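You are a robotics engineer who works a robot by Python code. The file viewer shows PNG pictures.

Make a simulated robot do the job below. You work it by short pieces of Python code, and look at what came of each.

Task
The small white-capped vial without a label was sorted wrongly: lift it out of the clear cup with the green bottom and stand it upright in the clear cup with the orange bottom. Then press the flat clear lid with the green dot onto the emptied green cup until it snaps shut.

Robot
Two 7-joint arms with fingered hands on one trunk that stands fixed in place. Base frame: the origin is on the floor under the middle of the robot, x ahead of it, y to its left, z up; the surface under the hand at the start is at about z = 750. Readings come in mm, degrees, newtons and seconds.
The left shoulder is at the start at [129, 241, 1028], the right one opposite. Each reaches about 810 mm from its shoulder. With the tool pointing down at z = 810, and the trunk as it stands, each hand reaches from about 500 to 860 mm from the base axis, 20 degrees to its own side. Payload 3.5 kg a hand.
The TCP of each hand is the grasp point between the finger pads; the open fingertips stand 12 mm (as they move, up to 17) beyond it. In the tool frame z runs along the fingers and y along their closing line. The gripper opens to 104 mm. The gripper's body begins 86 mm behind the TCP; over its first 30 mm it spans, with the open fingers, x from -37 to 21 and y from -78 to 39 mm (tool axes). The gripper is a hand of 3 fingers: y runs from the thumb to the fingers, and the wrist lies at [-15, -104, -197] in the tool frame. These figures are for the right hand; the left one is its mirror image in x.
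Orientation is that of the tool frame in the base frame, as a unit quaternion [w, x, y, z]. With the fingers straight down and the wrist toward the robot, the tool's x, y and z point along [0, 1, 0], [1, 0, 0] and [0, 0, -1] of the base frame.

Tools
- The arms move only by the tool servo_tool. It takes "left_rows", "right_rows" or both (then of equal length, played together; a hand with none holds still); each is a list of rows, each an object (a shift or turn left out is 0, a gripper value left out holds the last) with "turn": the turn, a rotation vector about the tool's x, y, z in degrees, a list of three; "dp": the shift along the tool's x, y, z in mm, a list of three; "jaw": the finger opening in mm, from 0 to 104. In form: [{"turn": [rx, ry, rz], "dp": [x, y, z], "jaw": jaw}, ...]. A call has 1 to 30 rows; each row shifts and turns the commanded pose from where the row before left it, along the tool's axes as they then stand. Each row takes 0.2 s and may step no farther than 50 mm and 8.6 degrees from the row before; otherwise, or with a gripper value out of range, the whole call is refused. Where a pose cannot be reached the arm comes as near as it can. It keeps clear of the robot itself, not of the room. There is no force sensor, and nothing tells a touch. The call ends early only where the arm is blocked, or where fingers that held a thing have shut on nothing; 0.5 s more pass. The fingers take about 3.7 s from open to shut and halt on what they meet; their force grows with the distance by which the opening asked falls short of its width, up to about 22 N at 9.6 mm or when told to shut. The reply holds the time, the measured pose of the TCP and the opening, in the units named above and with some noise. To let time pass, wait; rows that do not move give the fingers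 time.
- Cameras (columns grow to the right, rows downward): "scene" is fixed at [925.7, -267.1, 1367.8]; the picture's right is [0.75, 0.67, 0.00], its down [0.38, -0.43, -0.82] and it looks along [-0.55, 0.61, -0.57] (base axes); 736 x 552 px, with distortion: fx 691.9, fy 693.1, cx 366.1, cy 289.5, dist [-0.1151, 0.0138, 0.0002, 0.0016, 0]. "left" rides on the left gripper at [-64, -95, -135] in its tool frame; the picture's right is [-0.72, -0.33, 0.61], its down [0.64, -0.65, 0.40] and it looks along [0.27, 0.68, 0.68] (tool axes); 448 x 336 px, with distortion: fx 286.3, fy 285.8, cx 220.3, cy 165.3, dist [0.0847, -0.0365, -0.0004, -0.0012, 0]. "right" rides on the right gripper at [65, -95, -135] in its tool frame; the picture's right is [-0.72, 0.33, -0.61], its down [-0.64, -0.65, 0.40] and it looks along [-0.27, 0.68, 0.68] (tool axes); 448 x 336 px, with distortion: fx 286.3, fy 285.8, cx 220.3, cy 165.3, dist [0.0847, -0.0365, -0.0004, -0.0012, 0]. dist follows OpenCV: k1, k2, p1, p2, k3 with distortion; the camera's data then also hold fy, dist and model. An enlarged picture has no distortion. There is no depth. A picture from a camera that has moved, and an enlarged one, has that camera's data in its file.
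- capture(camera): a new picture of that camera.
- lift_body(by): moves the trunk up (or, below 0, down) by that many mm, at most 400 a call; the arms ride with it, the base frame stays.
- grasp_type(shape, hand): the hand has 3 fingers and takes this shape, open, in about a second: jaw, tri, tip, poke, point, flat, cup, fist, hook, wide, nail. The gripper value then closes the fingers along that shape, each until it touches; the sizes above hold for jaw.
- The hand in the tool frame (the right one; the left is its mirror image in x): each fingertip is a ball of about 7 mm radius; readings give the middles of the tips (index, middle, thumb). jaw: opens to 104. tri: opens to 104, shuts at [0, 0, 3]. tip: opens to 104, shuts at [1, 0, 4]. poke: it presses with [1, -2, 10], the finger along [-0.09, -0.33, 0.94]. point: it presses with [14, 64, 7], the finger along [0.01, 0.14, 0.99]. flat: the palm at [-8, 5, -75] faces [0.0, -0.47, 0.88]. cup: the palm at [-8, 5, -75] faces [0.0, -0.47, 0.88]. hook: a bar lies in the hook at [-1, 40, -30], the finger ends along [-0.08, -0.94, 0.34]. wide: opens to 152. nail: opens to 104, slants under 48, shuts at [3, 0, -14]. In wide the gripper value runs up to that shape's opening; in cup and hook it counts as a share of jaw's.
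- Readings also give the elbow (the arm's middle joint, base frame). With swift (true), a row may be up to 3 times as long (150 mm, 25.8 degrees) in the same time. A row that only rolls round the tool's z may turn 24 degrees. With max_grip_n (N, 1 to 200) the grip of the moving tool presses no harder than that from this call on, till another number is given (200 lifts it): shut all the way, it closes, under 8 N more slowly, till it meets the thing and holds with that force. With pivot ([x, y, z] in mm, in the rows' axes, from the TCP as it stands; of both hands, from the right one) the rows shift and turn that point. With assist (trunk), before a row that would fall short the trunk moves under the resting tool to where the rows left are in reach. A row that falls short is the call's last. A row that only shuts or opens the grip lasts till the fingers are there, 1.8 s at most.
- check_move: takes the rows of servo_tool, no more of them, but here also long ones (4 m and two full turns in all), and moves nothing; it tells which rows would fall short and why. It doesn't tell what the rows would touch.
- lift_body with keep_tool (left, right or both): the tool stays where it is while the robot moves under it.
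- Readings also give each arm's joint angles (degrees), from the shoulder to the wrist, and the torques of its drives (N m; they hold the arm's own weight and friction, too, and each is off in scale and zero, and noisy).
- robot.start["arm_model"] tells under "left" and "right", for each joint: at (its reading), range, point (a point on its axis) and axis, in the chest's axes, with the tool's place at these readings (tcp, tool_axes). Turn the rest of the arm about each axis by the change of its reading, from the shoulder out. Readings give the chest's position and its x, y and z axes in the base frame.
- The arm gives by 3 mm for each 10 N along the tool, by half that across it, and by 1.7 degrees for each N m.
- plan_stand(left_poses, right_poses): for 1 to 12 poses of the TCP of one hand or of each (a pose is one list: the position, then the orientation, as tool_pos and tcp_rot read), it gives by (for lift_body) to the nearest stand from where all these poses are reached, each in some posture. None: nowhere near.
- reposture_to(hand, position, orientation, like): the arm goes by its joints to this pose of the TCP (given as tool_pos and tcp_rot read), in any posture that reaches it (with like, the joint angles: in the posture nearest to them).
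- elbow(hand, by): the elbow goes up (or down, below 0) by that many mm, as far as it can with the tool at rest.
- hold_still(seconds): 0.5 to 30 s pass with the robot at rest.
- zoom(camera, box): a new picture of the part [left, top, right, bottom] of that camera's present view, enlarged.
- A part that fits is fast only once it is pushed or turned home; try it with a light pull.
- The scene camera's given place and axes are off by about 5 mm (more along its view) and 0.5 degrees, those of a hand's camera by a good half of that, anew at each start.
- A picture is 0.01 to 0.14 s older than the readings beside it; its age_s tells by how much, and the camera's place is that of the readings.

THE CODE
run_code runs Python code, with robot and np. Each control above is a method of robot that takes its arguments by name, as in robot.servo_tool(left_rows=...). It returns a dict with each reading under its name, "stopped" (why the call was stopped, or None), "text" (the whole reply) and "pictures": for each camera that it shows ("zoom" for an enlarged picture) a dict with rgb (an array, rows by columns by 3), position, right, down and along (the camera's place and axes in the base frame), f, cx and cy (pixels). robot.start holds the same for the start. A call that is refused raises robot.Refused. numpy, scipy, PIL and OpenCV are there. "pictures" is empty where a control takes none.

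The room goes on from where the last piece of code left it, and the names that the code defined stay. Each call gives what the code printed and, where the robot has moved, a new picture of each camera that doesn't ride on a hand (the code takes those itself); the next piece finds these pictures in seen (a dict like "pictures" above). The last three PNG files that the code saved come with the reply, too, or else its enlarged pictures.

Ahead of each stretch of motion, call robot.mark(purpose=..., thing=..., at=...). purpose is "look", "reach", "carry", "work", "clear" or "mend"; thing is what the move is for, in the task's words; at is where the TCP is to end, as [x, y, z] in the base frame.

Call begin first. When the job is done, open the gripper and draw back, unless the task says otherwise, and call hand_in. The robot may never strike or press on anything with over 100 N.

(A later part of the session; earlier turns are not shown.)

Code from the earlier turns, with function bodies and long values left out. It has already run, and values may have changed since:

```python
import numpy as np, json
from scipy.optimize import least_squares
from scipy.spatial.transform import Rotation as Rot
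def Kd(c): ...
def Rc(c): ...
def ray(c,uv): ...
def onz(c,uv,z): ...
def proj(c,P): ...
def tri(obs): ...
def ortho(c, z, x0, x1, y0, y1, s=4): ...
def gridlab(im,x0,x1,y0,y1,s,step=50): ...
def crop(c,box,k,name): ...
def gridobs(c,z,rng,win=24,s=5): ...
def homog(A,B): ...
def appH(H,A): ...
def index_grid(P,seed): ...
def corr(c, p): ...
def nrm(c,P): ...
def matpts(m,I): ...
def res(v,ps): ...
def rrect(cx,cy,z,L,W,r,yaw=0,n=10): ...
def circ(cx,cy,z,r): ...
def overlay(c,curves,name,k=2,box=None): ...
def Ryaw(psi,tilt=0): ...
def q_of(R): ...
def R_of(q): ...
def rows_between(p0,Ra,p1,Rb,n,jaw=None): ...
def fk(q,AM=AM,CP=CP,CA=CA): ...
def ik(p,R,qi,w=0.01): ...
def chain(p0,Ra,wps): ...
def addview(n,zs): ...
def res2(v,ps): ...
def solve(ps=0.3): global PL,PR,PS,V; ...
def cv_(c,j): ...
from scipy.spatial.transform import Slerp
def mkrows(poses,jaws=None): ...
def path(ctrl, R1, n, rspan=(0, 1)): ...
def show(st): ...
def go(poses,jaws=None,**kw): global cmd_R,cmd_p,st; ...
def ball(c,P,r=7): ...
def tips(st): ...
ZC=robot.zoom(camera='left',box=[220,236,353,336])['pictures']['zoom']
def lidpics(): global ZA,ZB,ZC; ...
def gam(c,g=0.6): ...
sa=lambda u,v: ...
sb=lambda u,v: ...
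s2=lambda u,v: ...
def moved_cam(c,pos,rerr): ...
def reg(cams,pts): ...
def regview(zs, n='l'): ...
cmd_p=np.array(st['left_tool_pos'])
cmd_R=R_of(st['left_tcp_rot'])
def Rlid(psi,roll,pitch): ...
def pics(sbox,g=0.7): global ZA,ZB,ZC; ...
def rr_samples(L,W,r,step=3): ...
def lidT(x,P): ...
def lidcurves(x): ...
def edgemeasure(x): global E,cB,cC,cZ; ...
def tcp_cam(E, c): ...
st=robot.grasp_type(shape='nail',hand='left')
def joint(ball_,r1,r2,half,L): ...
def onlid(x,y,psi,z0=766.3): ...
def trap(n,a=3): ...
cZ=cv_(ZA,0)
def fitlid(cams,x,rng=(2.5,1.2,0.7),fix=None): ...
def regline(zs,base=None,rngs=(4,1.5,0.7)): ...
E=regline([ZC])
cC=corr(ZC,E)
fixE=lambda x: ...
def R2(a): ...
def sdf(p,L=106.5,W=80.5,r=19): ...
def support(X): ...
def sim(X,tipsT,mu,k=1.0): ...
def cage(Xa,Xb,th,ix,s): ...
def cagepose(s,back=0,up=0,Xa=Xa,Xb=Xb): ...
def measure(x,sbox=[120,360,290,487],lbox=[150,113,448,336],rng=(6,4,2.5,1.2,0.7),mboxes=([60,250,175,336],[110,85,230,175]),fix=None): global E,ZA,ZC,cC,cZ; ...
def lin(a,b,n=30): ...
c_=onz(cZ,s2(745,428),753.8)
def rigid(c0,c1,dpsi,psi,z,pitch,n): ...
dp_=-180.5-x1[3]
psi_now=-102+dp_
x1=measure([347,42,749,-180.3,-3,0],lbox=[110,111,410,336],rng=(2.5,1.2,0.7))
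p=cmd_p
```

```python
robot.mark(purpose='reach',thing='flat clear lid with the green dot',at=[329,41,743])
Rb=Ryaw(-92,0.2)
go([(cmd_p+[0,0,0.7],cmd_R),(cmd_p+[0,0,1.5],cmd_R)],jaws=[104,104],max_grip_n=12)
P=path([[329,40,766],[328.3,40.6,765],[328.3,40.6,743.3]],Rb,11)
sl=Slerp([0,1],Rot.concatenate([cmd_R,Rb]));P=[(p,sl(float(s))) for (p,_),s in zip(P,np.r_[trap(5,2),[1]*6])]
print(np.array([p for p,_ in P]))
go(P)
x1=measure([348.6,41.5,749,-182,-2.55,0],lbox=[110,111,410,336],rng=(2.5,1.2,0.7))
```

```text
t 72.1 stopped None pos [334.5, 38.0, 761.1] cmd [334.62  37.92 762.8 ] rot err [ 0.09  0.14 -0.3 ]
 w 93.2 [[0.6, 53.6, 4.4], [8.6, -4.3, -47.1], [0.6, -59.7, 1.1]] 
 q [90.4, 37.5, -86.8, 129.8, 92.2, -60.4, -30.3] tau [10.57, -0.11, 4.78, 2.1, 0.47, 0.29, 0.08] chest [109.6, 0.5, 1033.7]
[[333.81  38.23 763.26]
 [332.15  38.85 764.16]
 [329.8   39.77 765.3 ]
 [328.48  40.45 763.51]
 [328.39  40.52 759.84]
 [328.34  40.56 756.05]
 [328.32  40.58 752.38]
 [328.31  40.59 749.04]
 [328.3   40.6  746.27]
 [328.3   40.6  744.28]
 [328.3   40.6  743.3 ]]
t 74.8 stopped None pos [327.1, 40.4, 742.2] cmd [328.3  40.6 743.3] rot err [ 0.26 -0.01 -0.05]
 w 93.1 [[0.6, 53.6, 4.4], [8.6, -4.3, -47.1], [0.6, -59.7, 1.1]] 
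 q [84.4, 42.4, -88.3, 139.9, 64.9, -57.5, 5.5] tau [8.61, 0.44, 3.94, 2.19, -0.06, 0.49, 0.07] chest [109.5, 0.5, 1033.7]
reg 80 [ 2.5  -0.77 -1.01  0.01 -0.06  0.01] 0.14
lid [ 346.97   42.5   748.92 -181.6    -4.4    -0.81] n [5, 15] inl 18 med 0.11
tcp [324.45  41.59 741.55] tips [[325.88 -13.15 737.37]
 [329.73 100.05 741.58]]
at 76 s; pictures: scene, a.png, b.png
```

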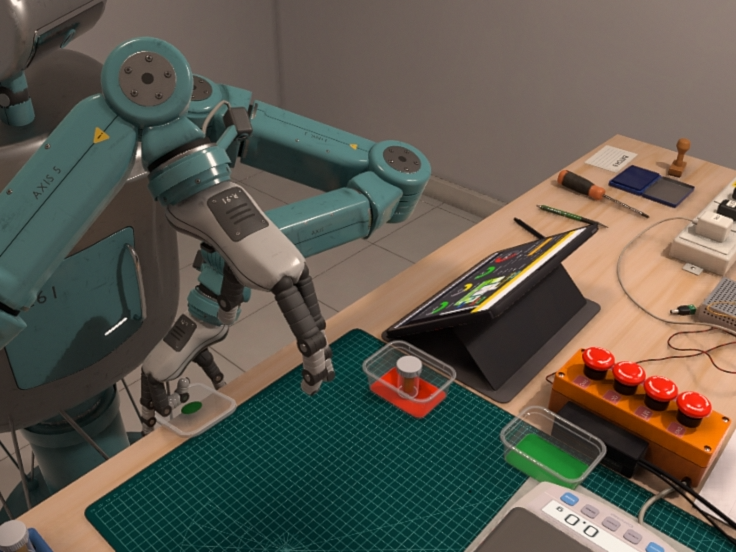

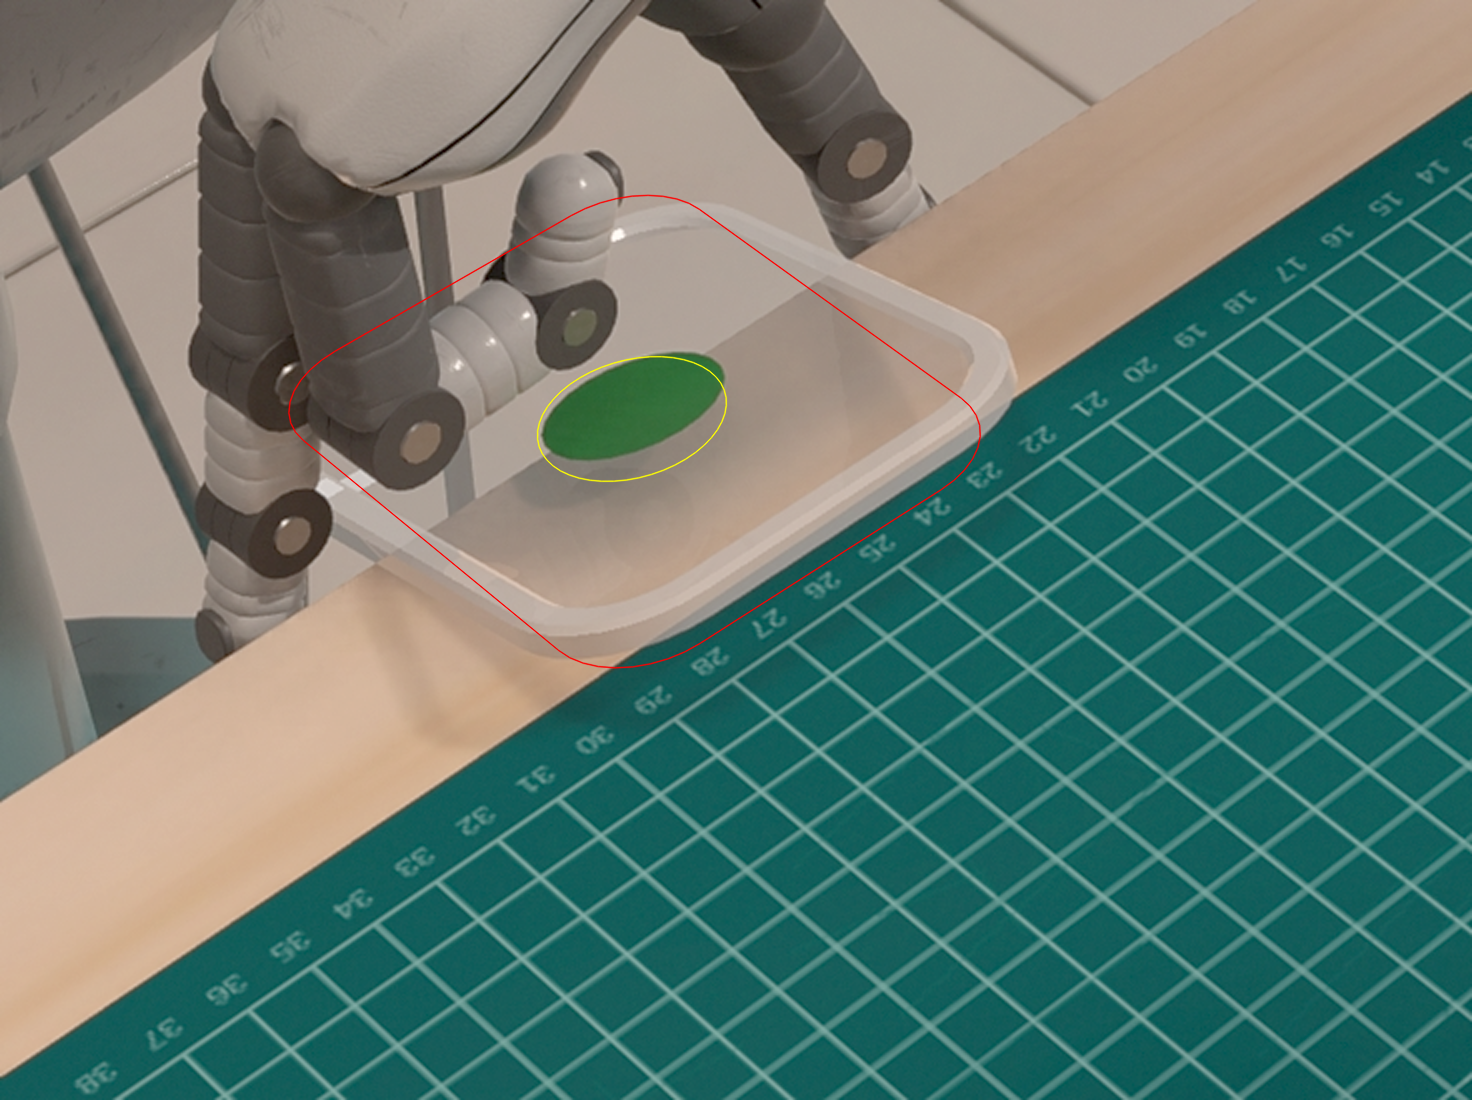

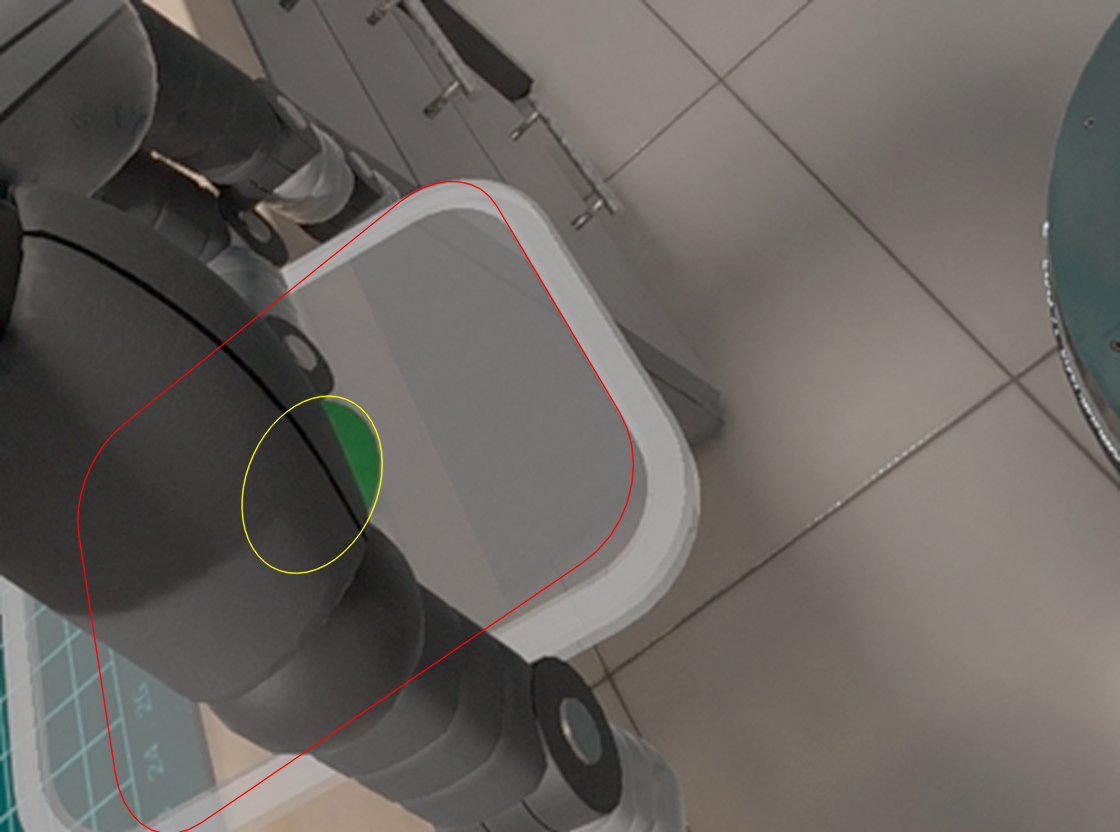

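```python
best=None
for pit in (-13,-16,-19):
    zc=748.5+9.5*np.sin(np.radians(-pit));c_=onz(cZ,s2(633,405),zc+4)
    x=fitlid([cZ,cC],[c_[0]+4.2*np.sin(np.radians(-pit)),c_[1],zc,-182,pit,0],rng=(4,2.5,1.2,0.7))
x1=x
overlay(gam(cZ),lidcurves(x1)[1:3],'a.png',2);overlay(gam(cC),lidcurves(x1)[1:3],'b.png',2.5)
T=tips(st)+[-0.7,1.2,-1.5]
print('index DIP',joint(T[0],ray(cZ,s2(294,537)),ray(cC,sb(367,177)),8,16.5))
print('thumb IP',joint(T[2],ray(cZ,s2(869,159)),ray(cC,sb(584,730)),10.3,21.7))
for a_,b_,h in (((423,443),(258,231),9.3),((582,327),(302,351),8.2)):
    r1,r2=ray(cZ,s2(*a_)),ray(cC,sb(*b_))
    s=least_squares(lambda t:(r1[0]+t[0]*r1[1])-(r2[0]+t[1]*r2[1])-np.array([2*h,-1,-1]),[900,200]);print('middle joint',(r1[0]+s.x[0]*r1[1]+r2[0]+s.x[1]*r2[1])/2,s.fun)
```

```text
lid [ 347.86   43.52  752.27 -180.46  -15.97    1.89] n [47, 49] inl 89 med 0.19
lid [ 347.91   43.31  752.58 -181.91  -18.3     1.8 ] n [47, 46] inl 86 med 0.24
lid [ 347.93   43.35  752.54 -181.84  -18.27    1.84] n [48, 45] inl 85 med 0.25
index DIP (array([322.77,  -4.47, 751.48]), array([14.92, -1.86,  3.54]), array([-0.55,  0.98,  0.32]))
thumb IP (array([327.49,  97.97, 762.77]), array([19.38, -3.79,  0.94]), array([-0.83,  1.28,  0.18]))
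middle joint [336.42  11.01 771.3 ] [-1.01 -0.95  0.53]
middle joint [335.29  39.55 772.8 ] [ 0.26  0.28 -0.11]
at 76 s; pictures: a.png, b.png
```

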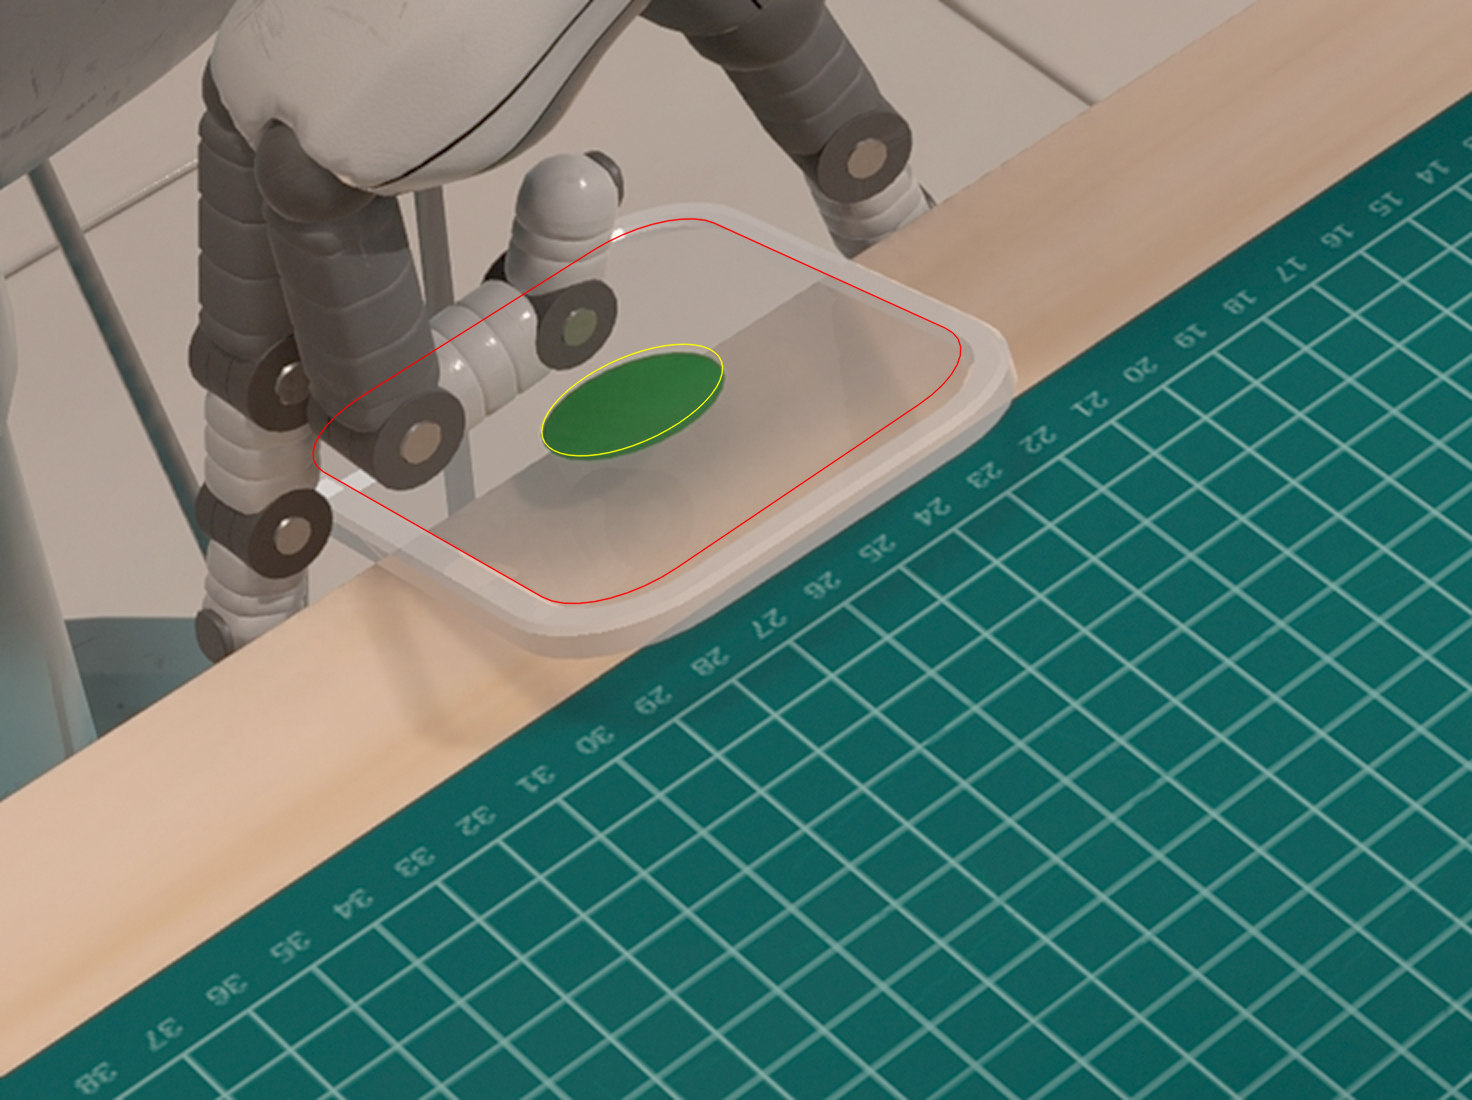

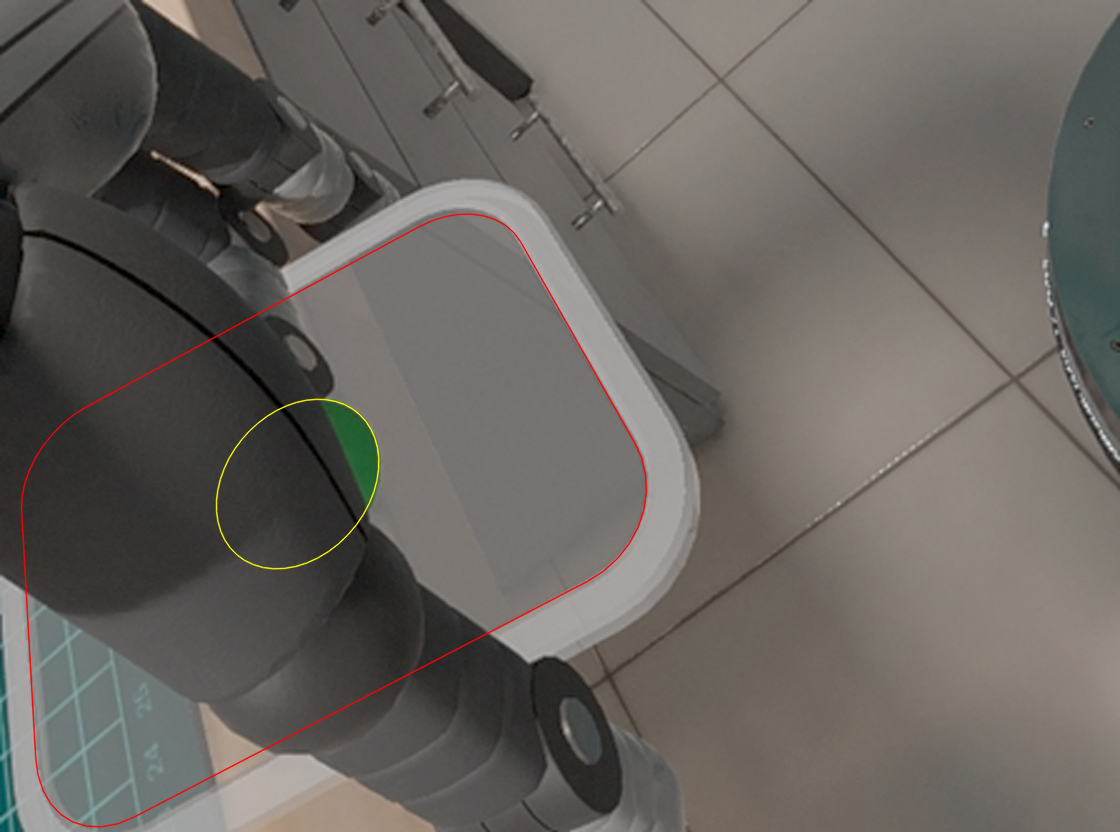

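```python
robot.mark(purpose='mend',thing='flat clear lid with the green dot',at=[330,38,746])
go([(np.array([328.8,40.4,744.3]),Ryaw(-91.7,0.1)),(np.array([329.4,40,745.5]),Ryaw(-91.2,0)),(np.array([330,39,746.2]),Ryaw(-90.6,-0.2)),(np.array([330.4,37.8,746.2]),Ryaw(-90.3,-0.3))])
x1=measure([349,43,749,-182,-2.55,0],lbox=[110,111,410,336],rng=(2.5,1.2,0.7),fix=fixE)
```

```text
t 77.1 stopped None pos [330.3, 38.5, 745.3] cmd [330.4  37.8 746.2] rot err [ 0.07 -0.11  0.16]
 w 93.2 [[0.6, 53.6, 4.4], [8.6, -4.3, -47.1], [0.6, -59.7, 1.1]] 
 q [85.1, 42.3, -88.7, 139.9, 64.1, -56.7, 7.5] tau [8.84, 0.16, 4.1, 2.24, 0.11, 0.44, 0.04] chest [109.3, 0.5, 1034.1]
reg 92 [ 2.4  -0.77 -0.4   0.08 -0.01 -0.06] 0.35
lid [ 348.65   43.08  748.96 -181.59   -2.55   -0.01] n [68, 60] inl 125 med 0.2
tcp [328.14  39.27 744.36] tips [[330.46 -15.12 741.11]
 [331.38  98.19 743.96]]
at 78 s; pictures: scene, a.png, b.png
```

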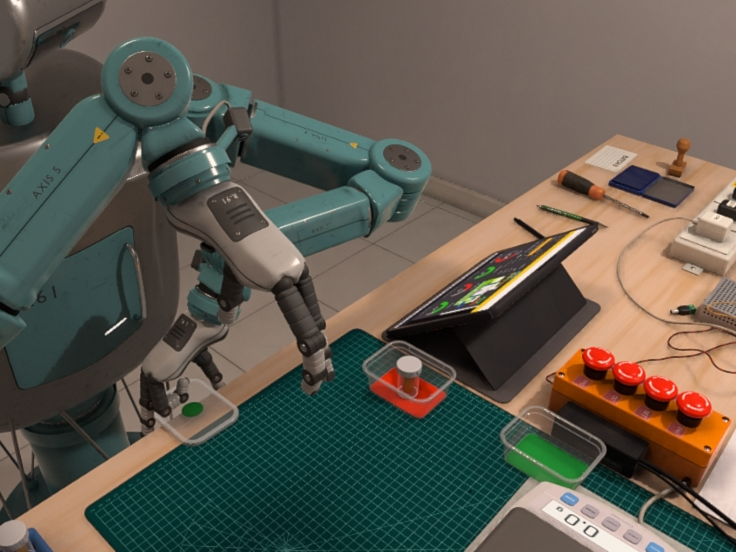

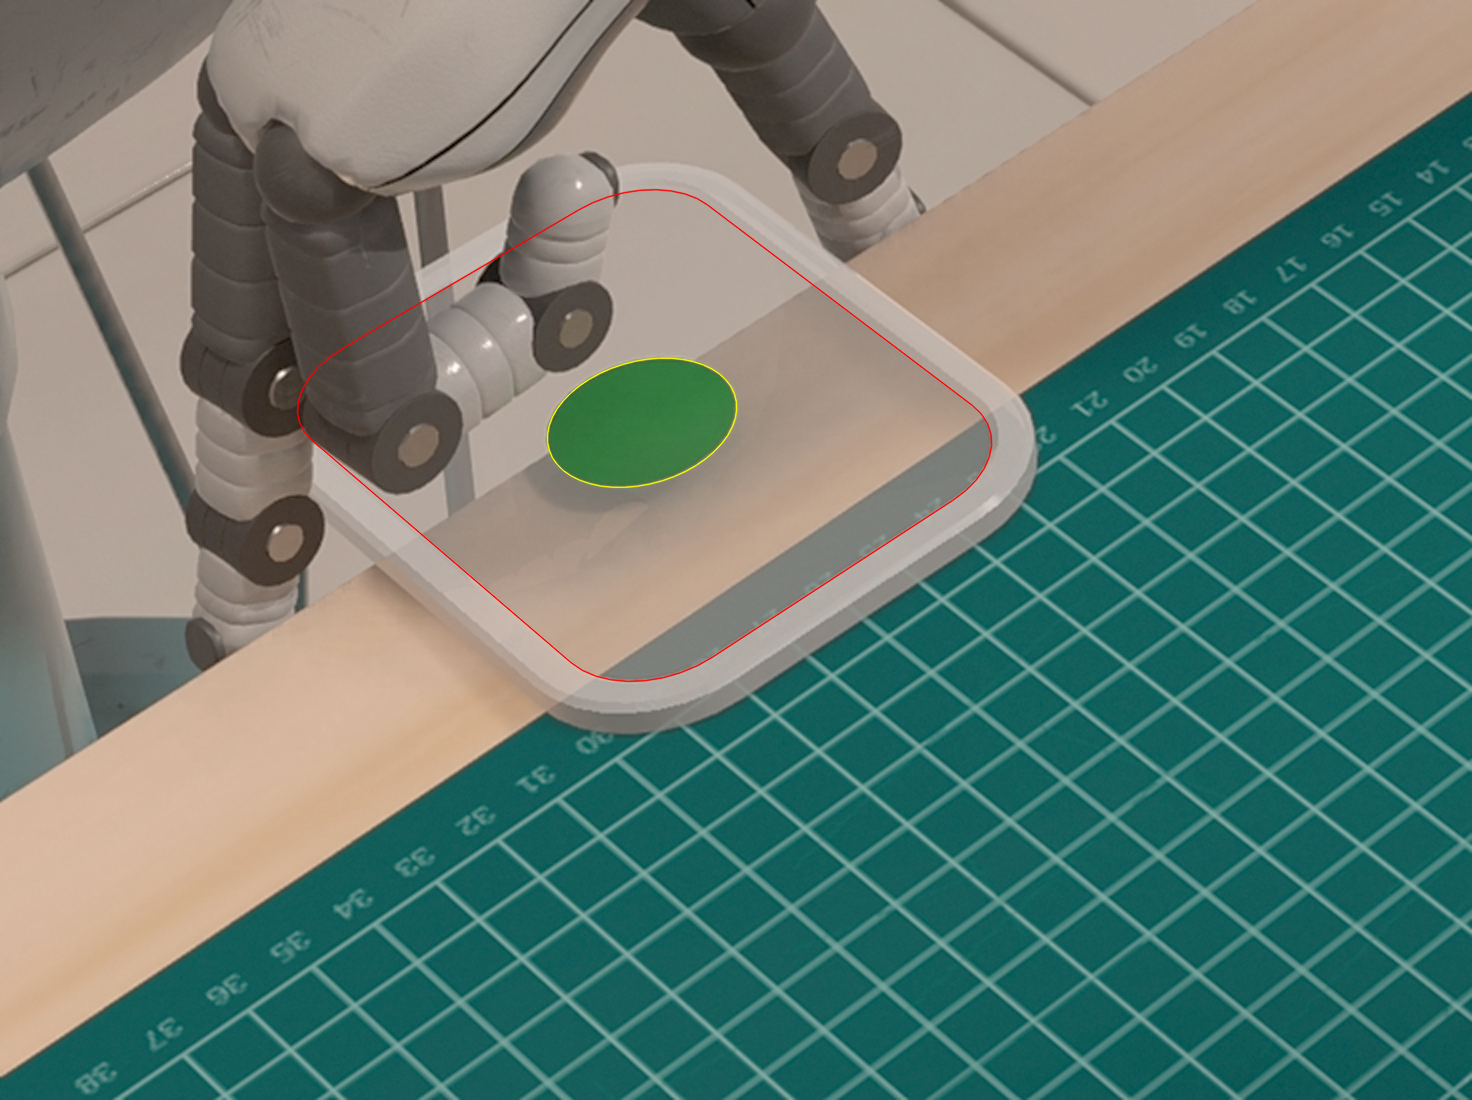

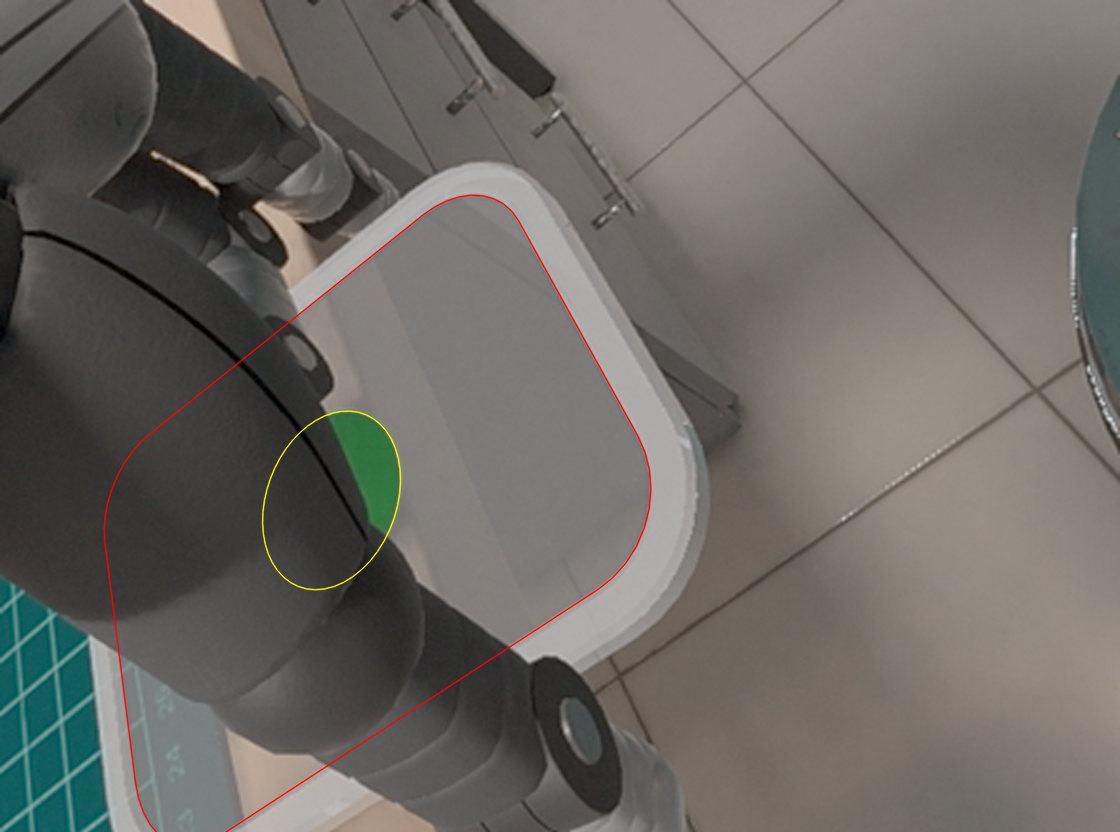

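```python
robot.mark(purpose='reach',thing='flat clear lid with the green dot',at=[330,40,746])
Rb=Ryaw(-90.5,-0.3)
go([(np.array([330,38.6,746]),Rb),(np.array([329.8,39.7,745.8]),Rb),(np.array([329.8,39.7,745.8]),Rb)],jaws=[92,88,74],max_grip_n=8)
x1=measure(x1,lbox=[110,111,410,336],rng=(2.5,1.2,0.7))
```

```text
t 79.2 stopped None pos [329.1, 39.1, 745.1] cmd [329.8  39.7 745.8] rot err [ 0.07 -0.23  0.07]
 w 88.2 [[-0.3, 45.9, 5.1], [9.1, -2.7, -52.7], [0.1, -49.3, 3.9]] 
 q [85.0, 42.9, -88.7, 140.2, 64.2, -56.6, 7.2] tau [9.19, 0.13, 4.37, 2.35, 0.04, 0.4, 0.07] chest [109.4, 0.5, 1034.1]
reg 87 [ 1.98 -1.43 -1.07  0.02  0.05 -0.06] 0.1
lid [ 348.66   42.73  750.24 -181.4    -7.7     0.44] n [53, 61] inl 105 med 0.24
tcp [326.65  39.55 745.29] tips [[328.32  -6.81 740.19]
 [329.68  88.38 741.  ]]
at 79 s; pictures: scene, a.png, b.png
```

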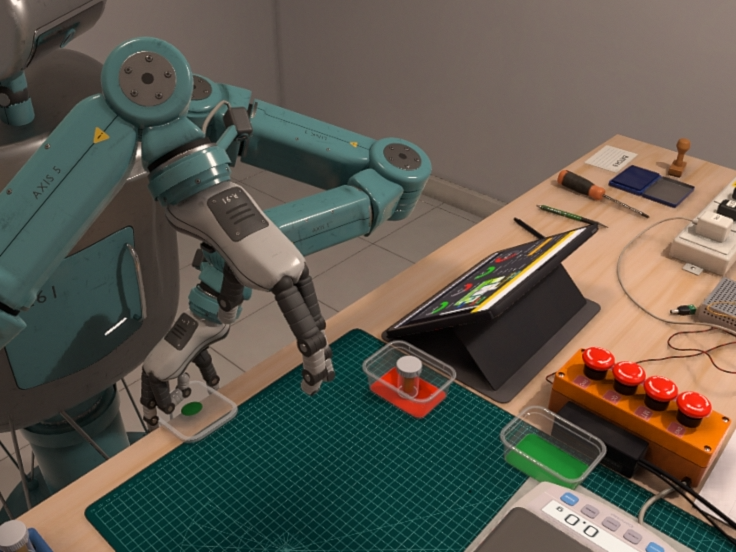

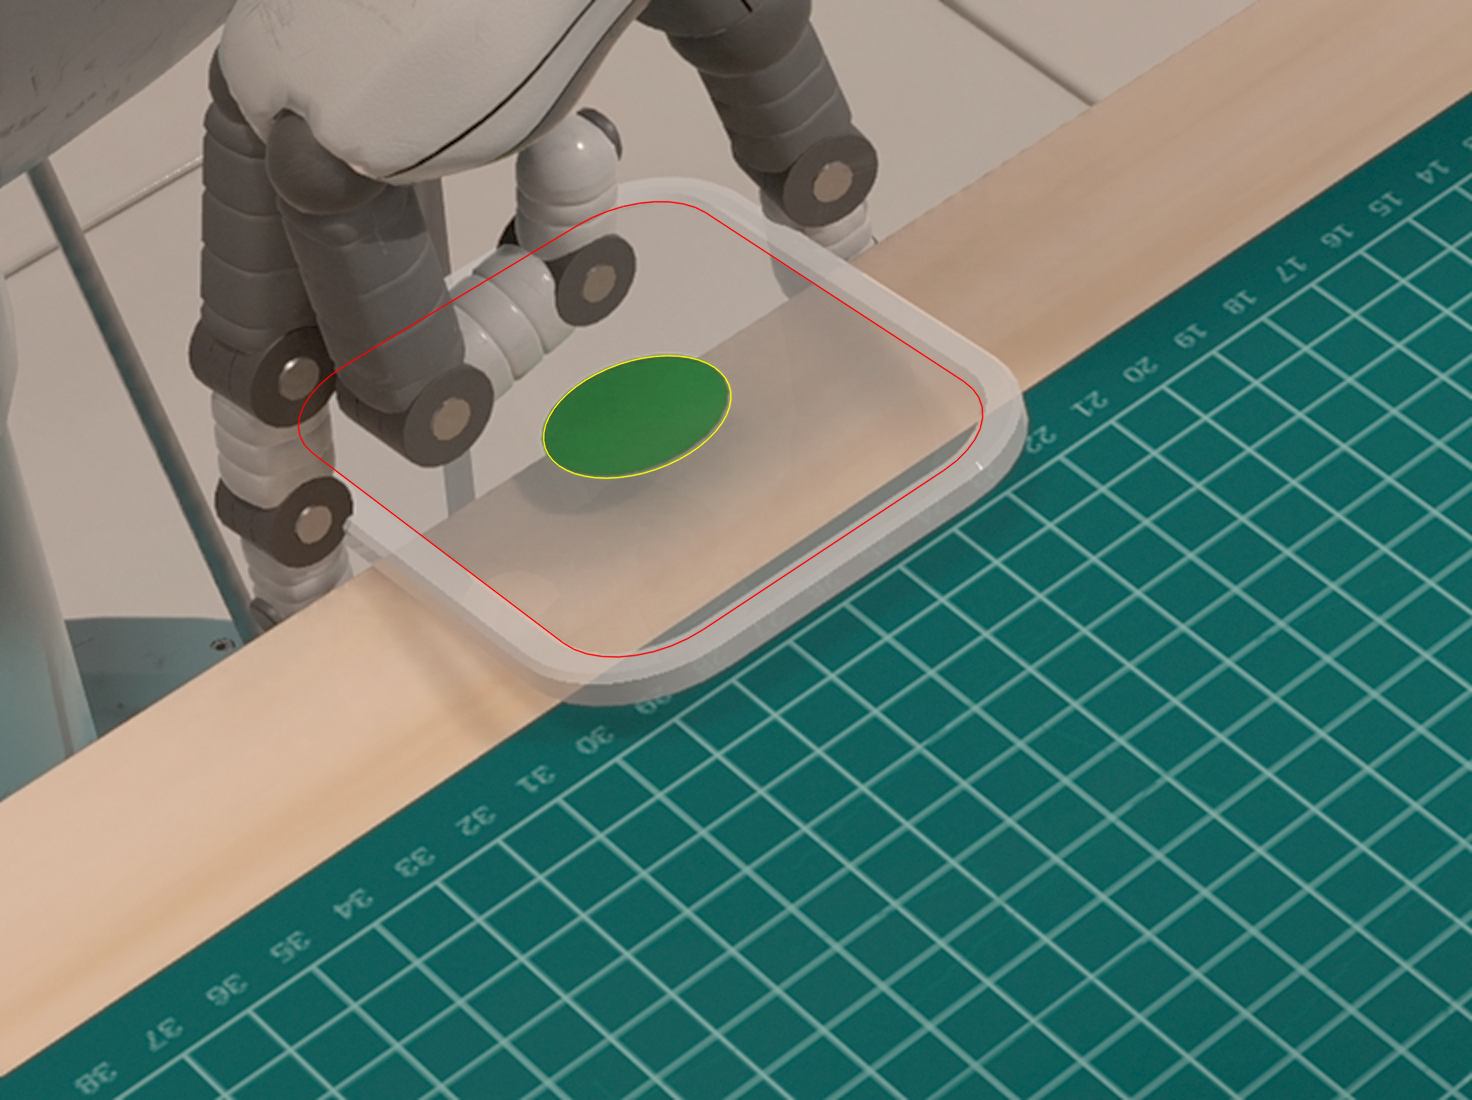

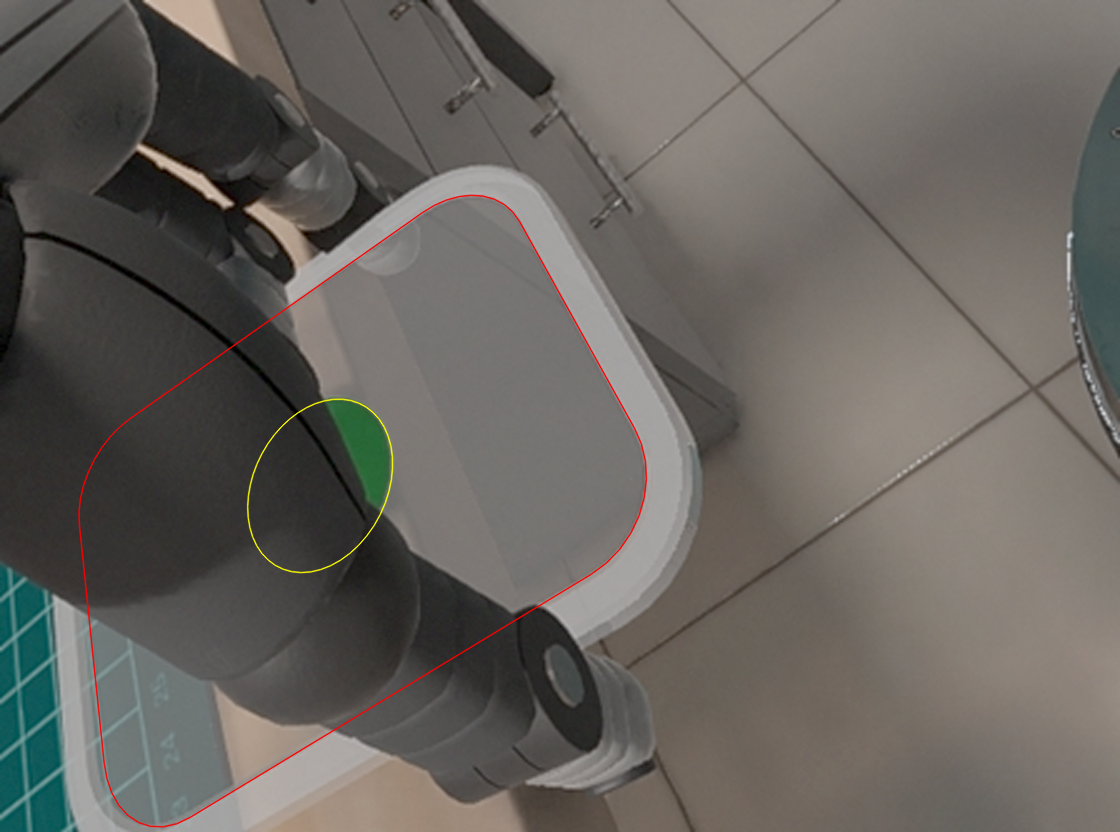

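```python
robot.mark(purpose='carry',thing='flat clear lid with the green dot',at=[708,264,790])
def lid_in_tool(x,E,c):
    p=tcp_cam(E,c);R=R_of(st['left_tcp_rot']);Rm=Rot.from_euler('zyx',x[3:],degrees=True)
    print('lid in tool',R.inv().apply(x[:3]-p),'normal',R.inv().apply(Rm.apply([0,0,1])),'long',R.inv().apply(Rm.apply([1,0,0])))
np.set_printoptions(precision=3)
lid_in_tool(x1,E,ZC)
go(path([[329.8,39.7,766]],Rb,5))
x1=measure(x1+[0,0,19.5,0,2,0],lbox=[110,111,410,336],rng=(6,4,2.5,1.2,0.7))
lid_in_tool(x1,E,ZC)
```

```text
lid in tool [21.958 -3.373 -5.052] normal [-0.138  0.013 -0.99 ] long [-0.99  -0.016  0.138]
t 80.5 stopped None pos [328.5, 39.4, 763.9] cmd [329.8  39.7 766. ] rot err [ 0.07  -0.228  0.072]
 w 87.8 [[-0.3, 45.9, 5.1], [9.2, -2.1, -59.0], [1.0, -47.8, 4.0]] 
 q [87.5, 42.7, -86.5, 141.6, 67.7, -58.2, 8.4] tau [9.54, 0.68, 4.36, 2.41, 0.11, 0.4, 0.05] chest [109.4, 0.5, 1034.1]
reg 147 [ 1.444 -2.287 -0.331  0.061 -0.078 -0.025] 0.39
lid [ 348.185   42.276  771.56  -181.621   -8.748    2.919] n [64, 48] inl 92 med 0.29
tcp [325.85   38.853 763.985] tips [[327.721  -6.515 758.986]
 [329.961  87.171 759.704]]
lid in tool [22.27  -3.616 -7.679] normal [-0.156  0.056 -0.986] long [-0.988 -0.027  0.154]
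at 81 s; pictures: scene, a.png, b.png
```

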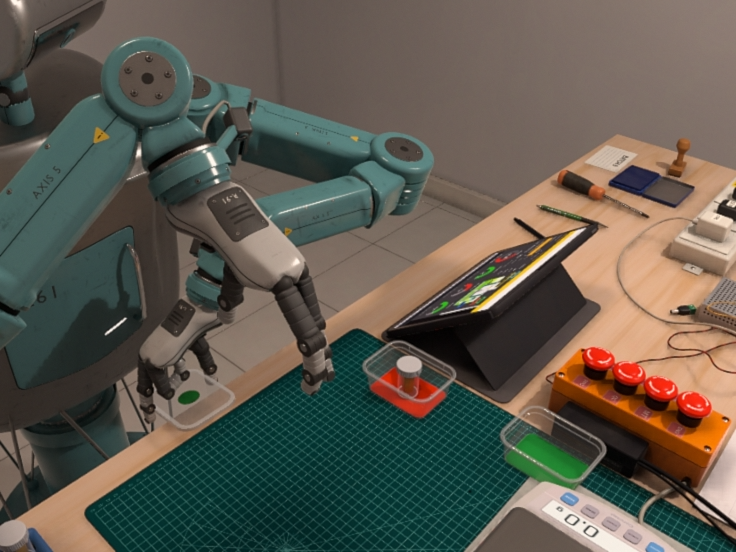

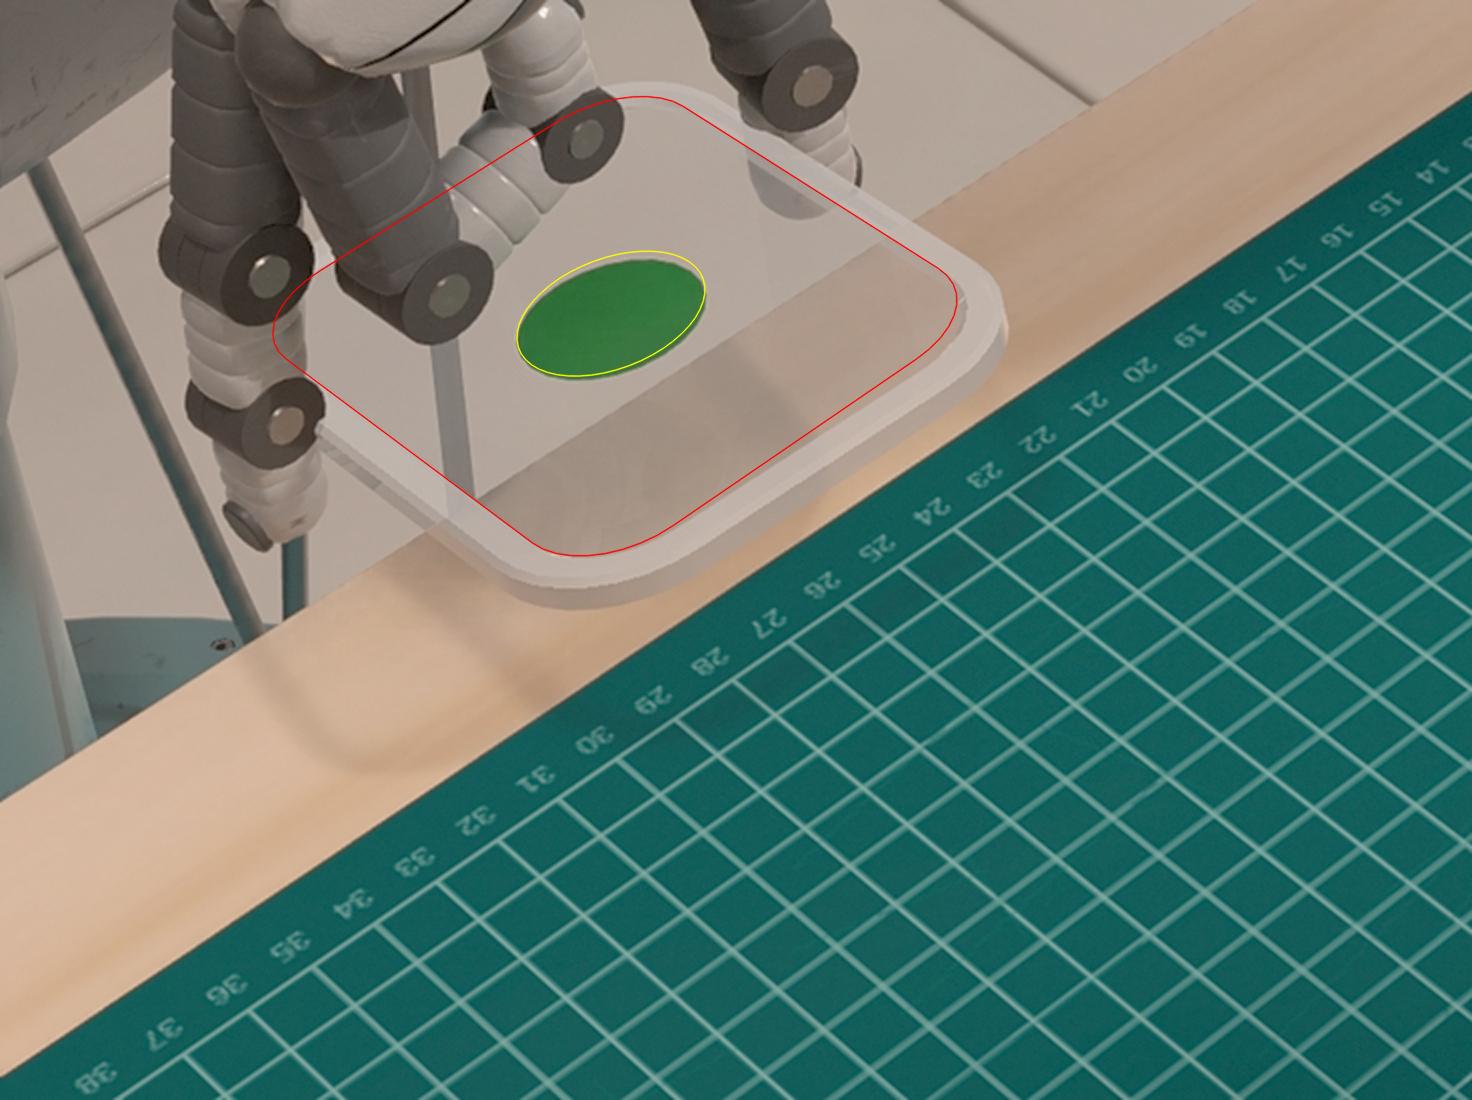

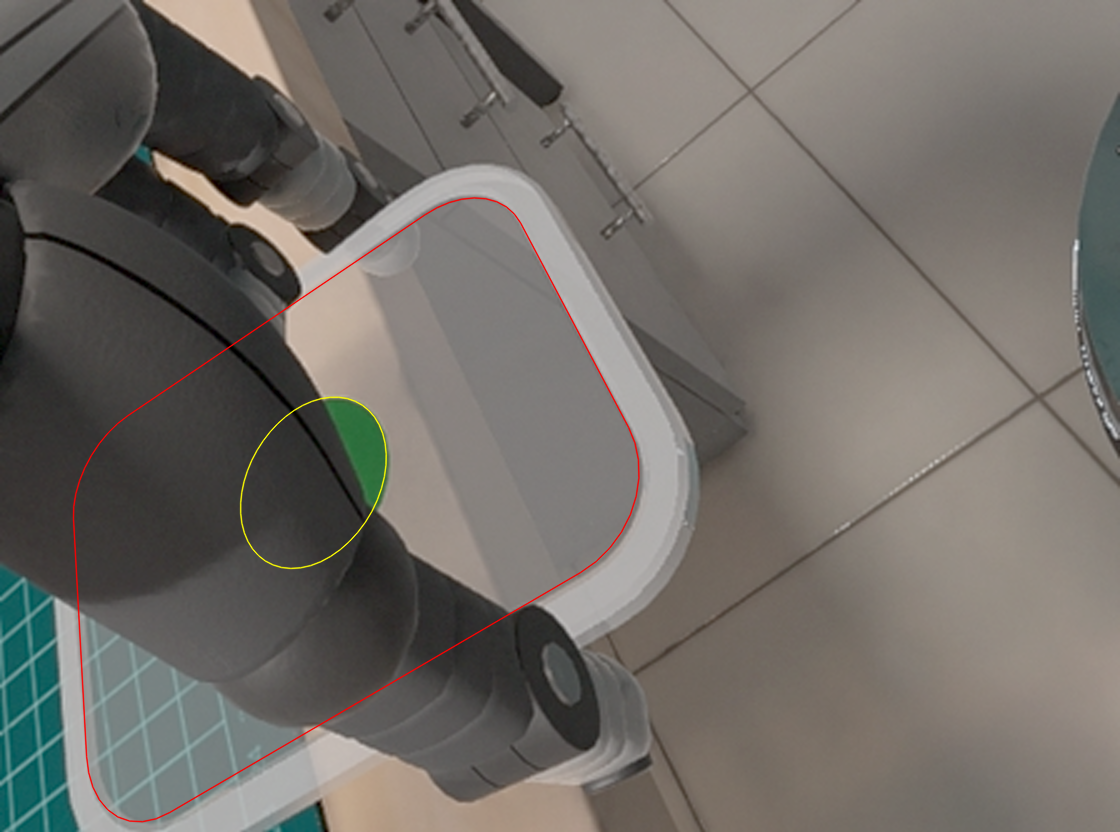

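```python
import inspect
print(cmd_p, q_of(cmd_R))
print(st['text'])
c=robot.capture(camera='scene'); l=robot.capture(camera='left')
from PIL import Image
Image.fromarray(c['pictures']['scene']['rgb']).resize((1472,1104),Image.LANCZOS).save('a.png')
Image.fromarray(l['pictures']['left']['rgb']).resize((1344,1008),Image.LANCZOS).save('b.png')
```

```text
[329.8  39.7 766. ] [0.0026179659660316213, 0.9999870538093413, -0.004363294331929957, -1.1423103946452913e-05]
time: 80.5
left_tool_pos: [328.5, 39.4, 763.9]
left_tcp_rot: [0.002, 1.0, -0.005, -0.002]
left_width: 87.8
left_shape: nail
left_fingertips: [[-0.3, 45.9, 5.1], [9.2, -2.1, -59.0], [1.0, -47.8, 4.0]]
left_joint angles: [87.5, 42.7, -86.5, 141.6, 67.7, -58.2, 8.4]
left_joint torques: [9.54, 0.68, 4.36, 2.41, 0.11, 0.4, 0.05]
left_elbow: [357.0, 424.1, 943.9]
right_tool_pos: [566.7, 7.6, 1003.9]
right_tcp_rot: [0.0, 0.707, 0.707, 0.0]
right_width: 103.9
right_shape: jaw
right_fingertips: [[6.3, 58.1, 2.9], [-10.7, 58.6, 3.7], [-0.1, -58.4, 2.6]]
right_joint angles: [109.1, 4.7, -57.4, 92.6, 51.6, -115.1, 68.4]
right_joint torques: [12.18, 0.0, 6.19, 0.5, -0.88, 0.38, 0.34]
right_elbow: [430.8, -239.2, 1051.8]
left joints allow a turn about the tool's z of: [200.0, 0.0]
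trunk travel left (down, up): [-128.0, 626.0]
chest position: [109.4, 0.5, 1034.1]
chest axes: [[0.9524, 0.0, -0.305], [0.0, 1.0, 0.0], [0.305, 0.0, 0.9524]]
at 81 s; pictures: a.png, b.png
```

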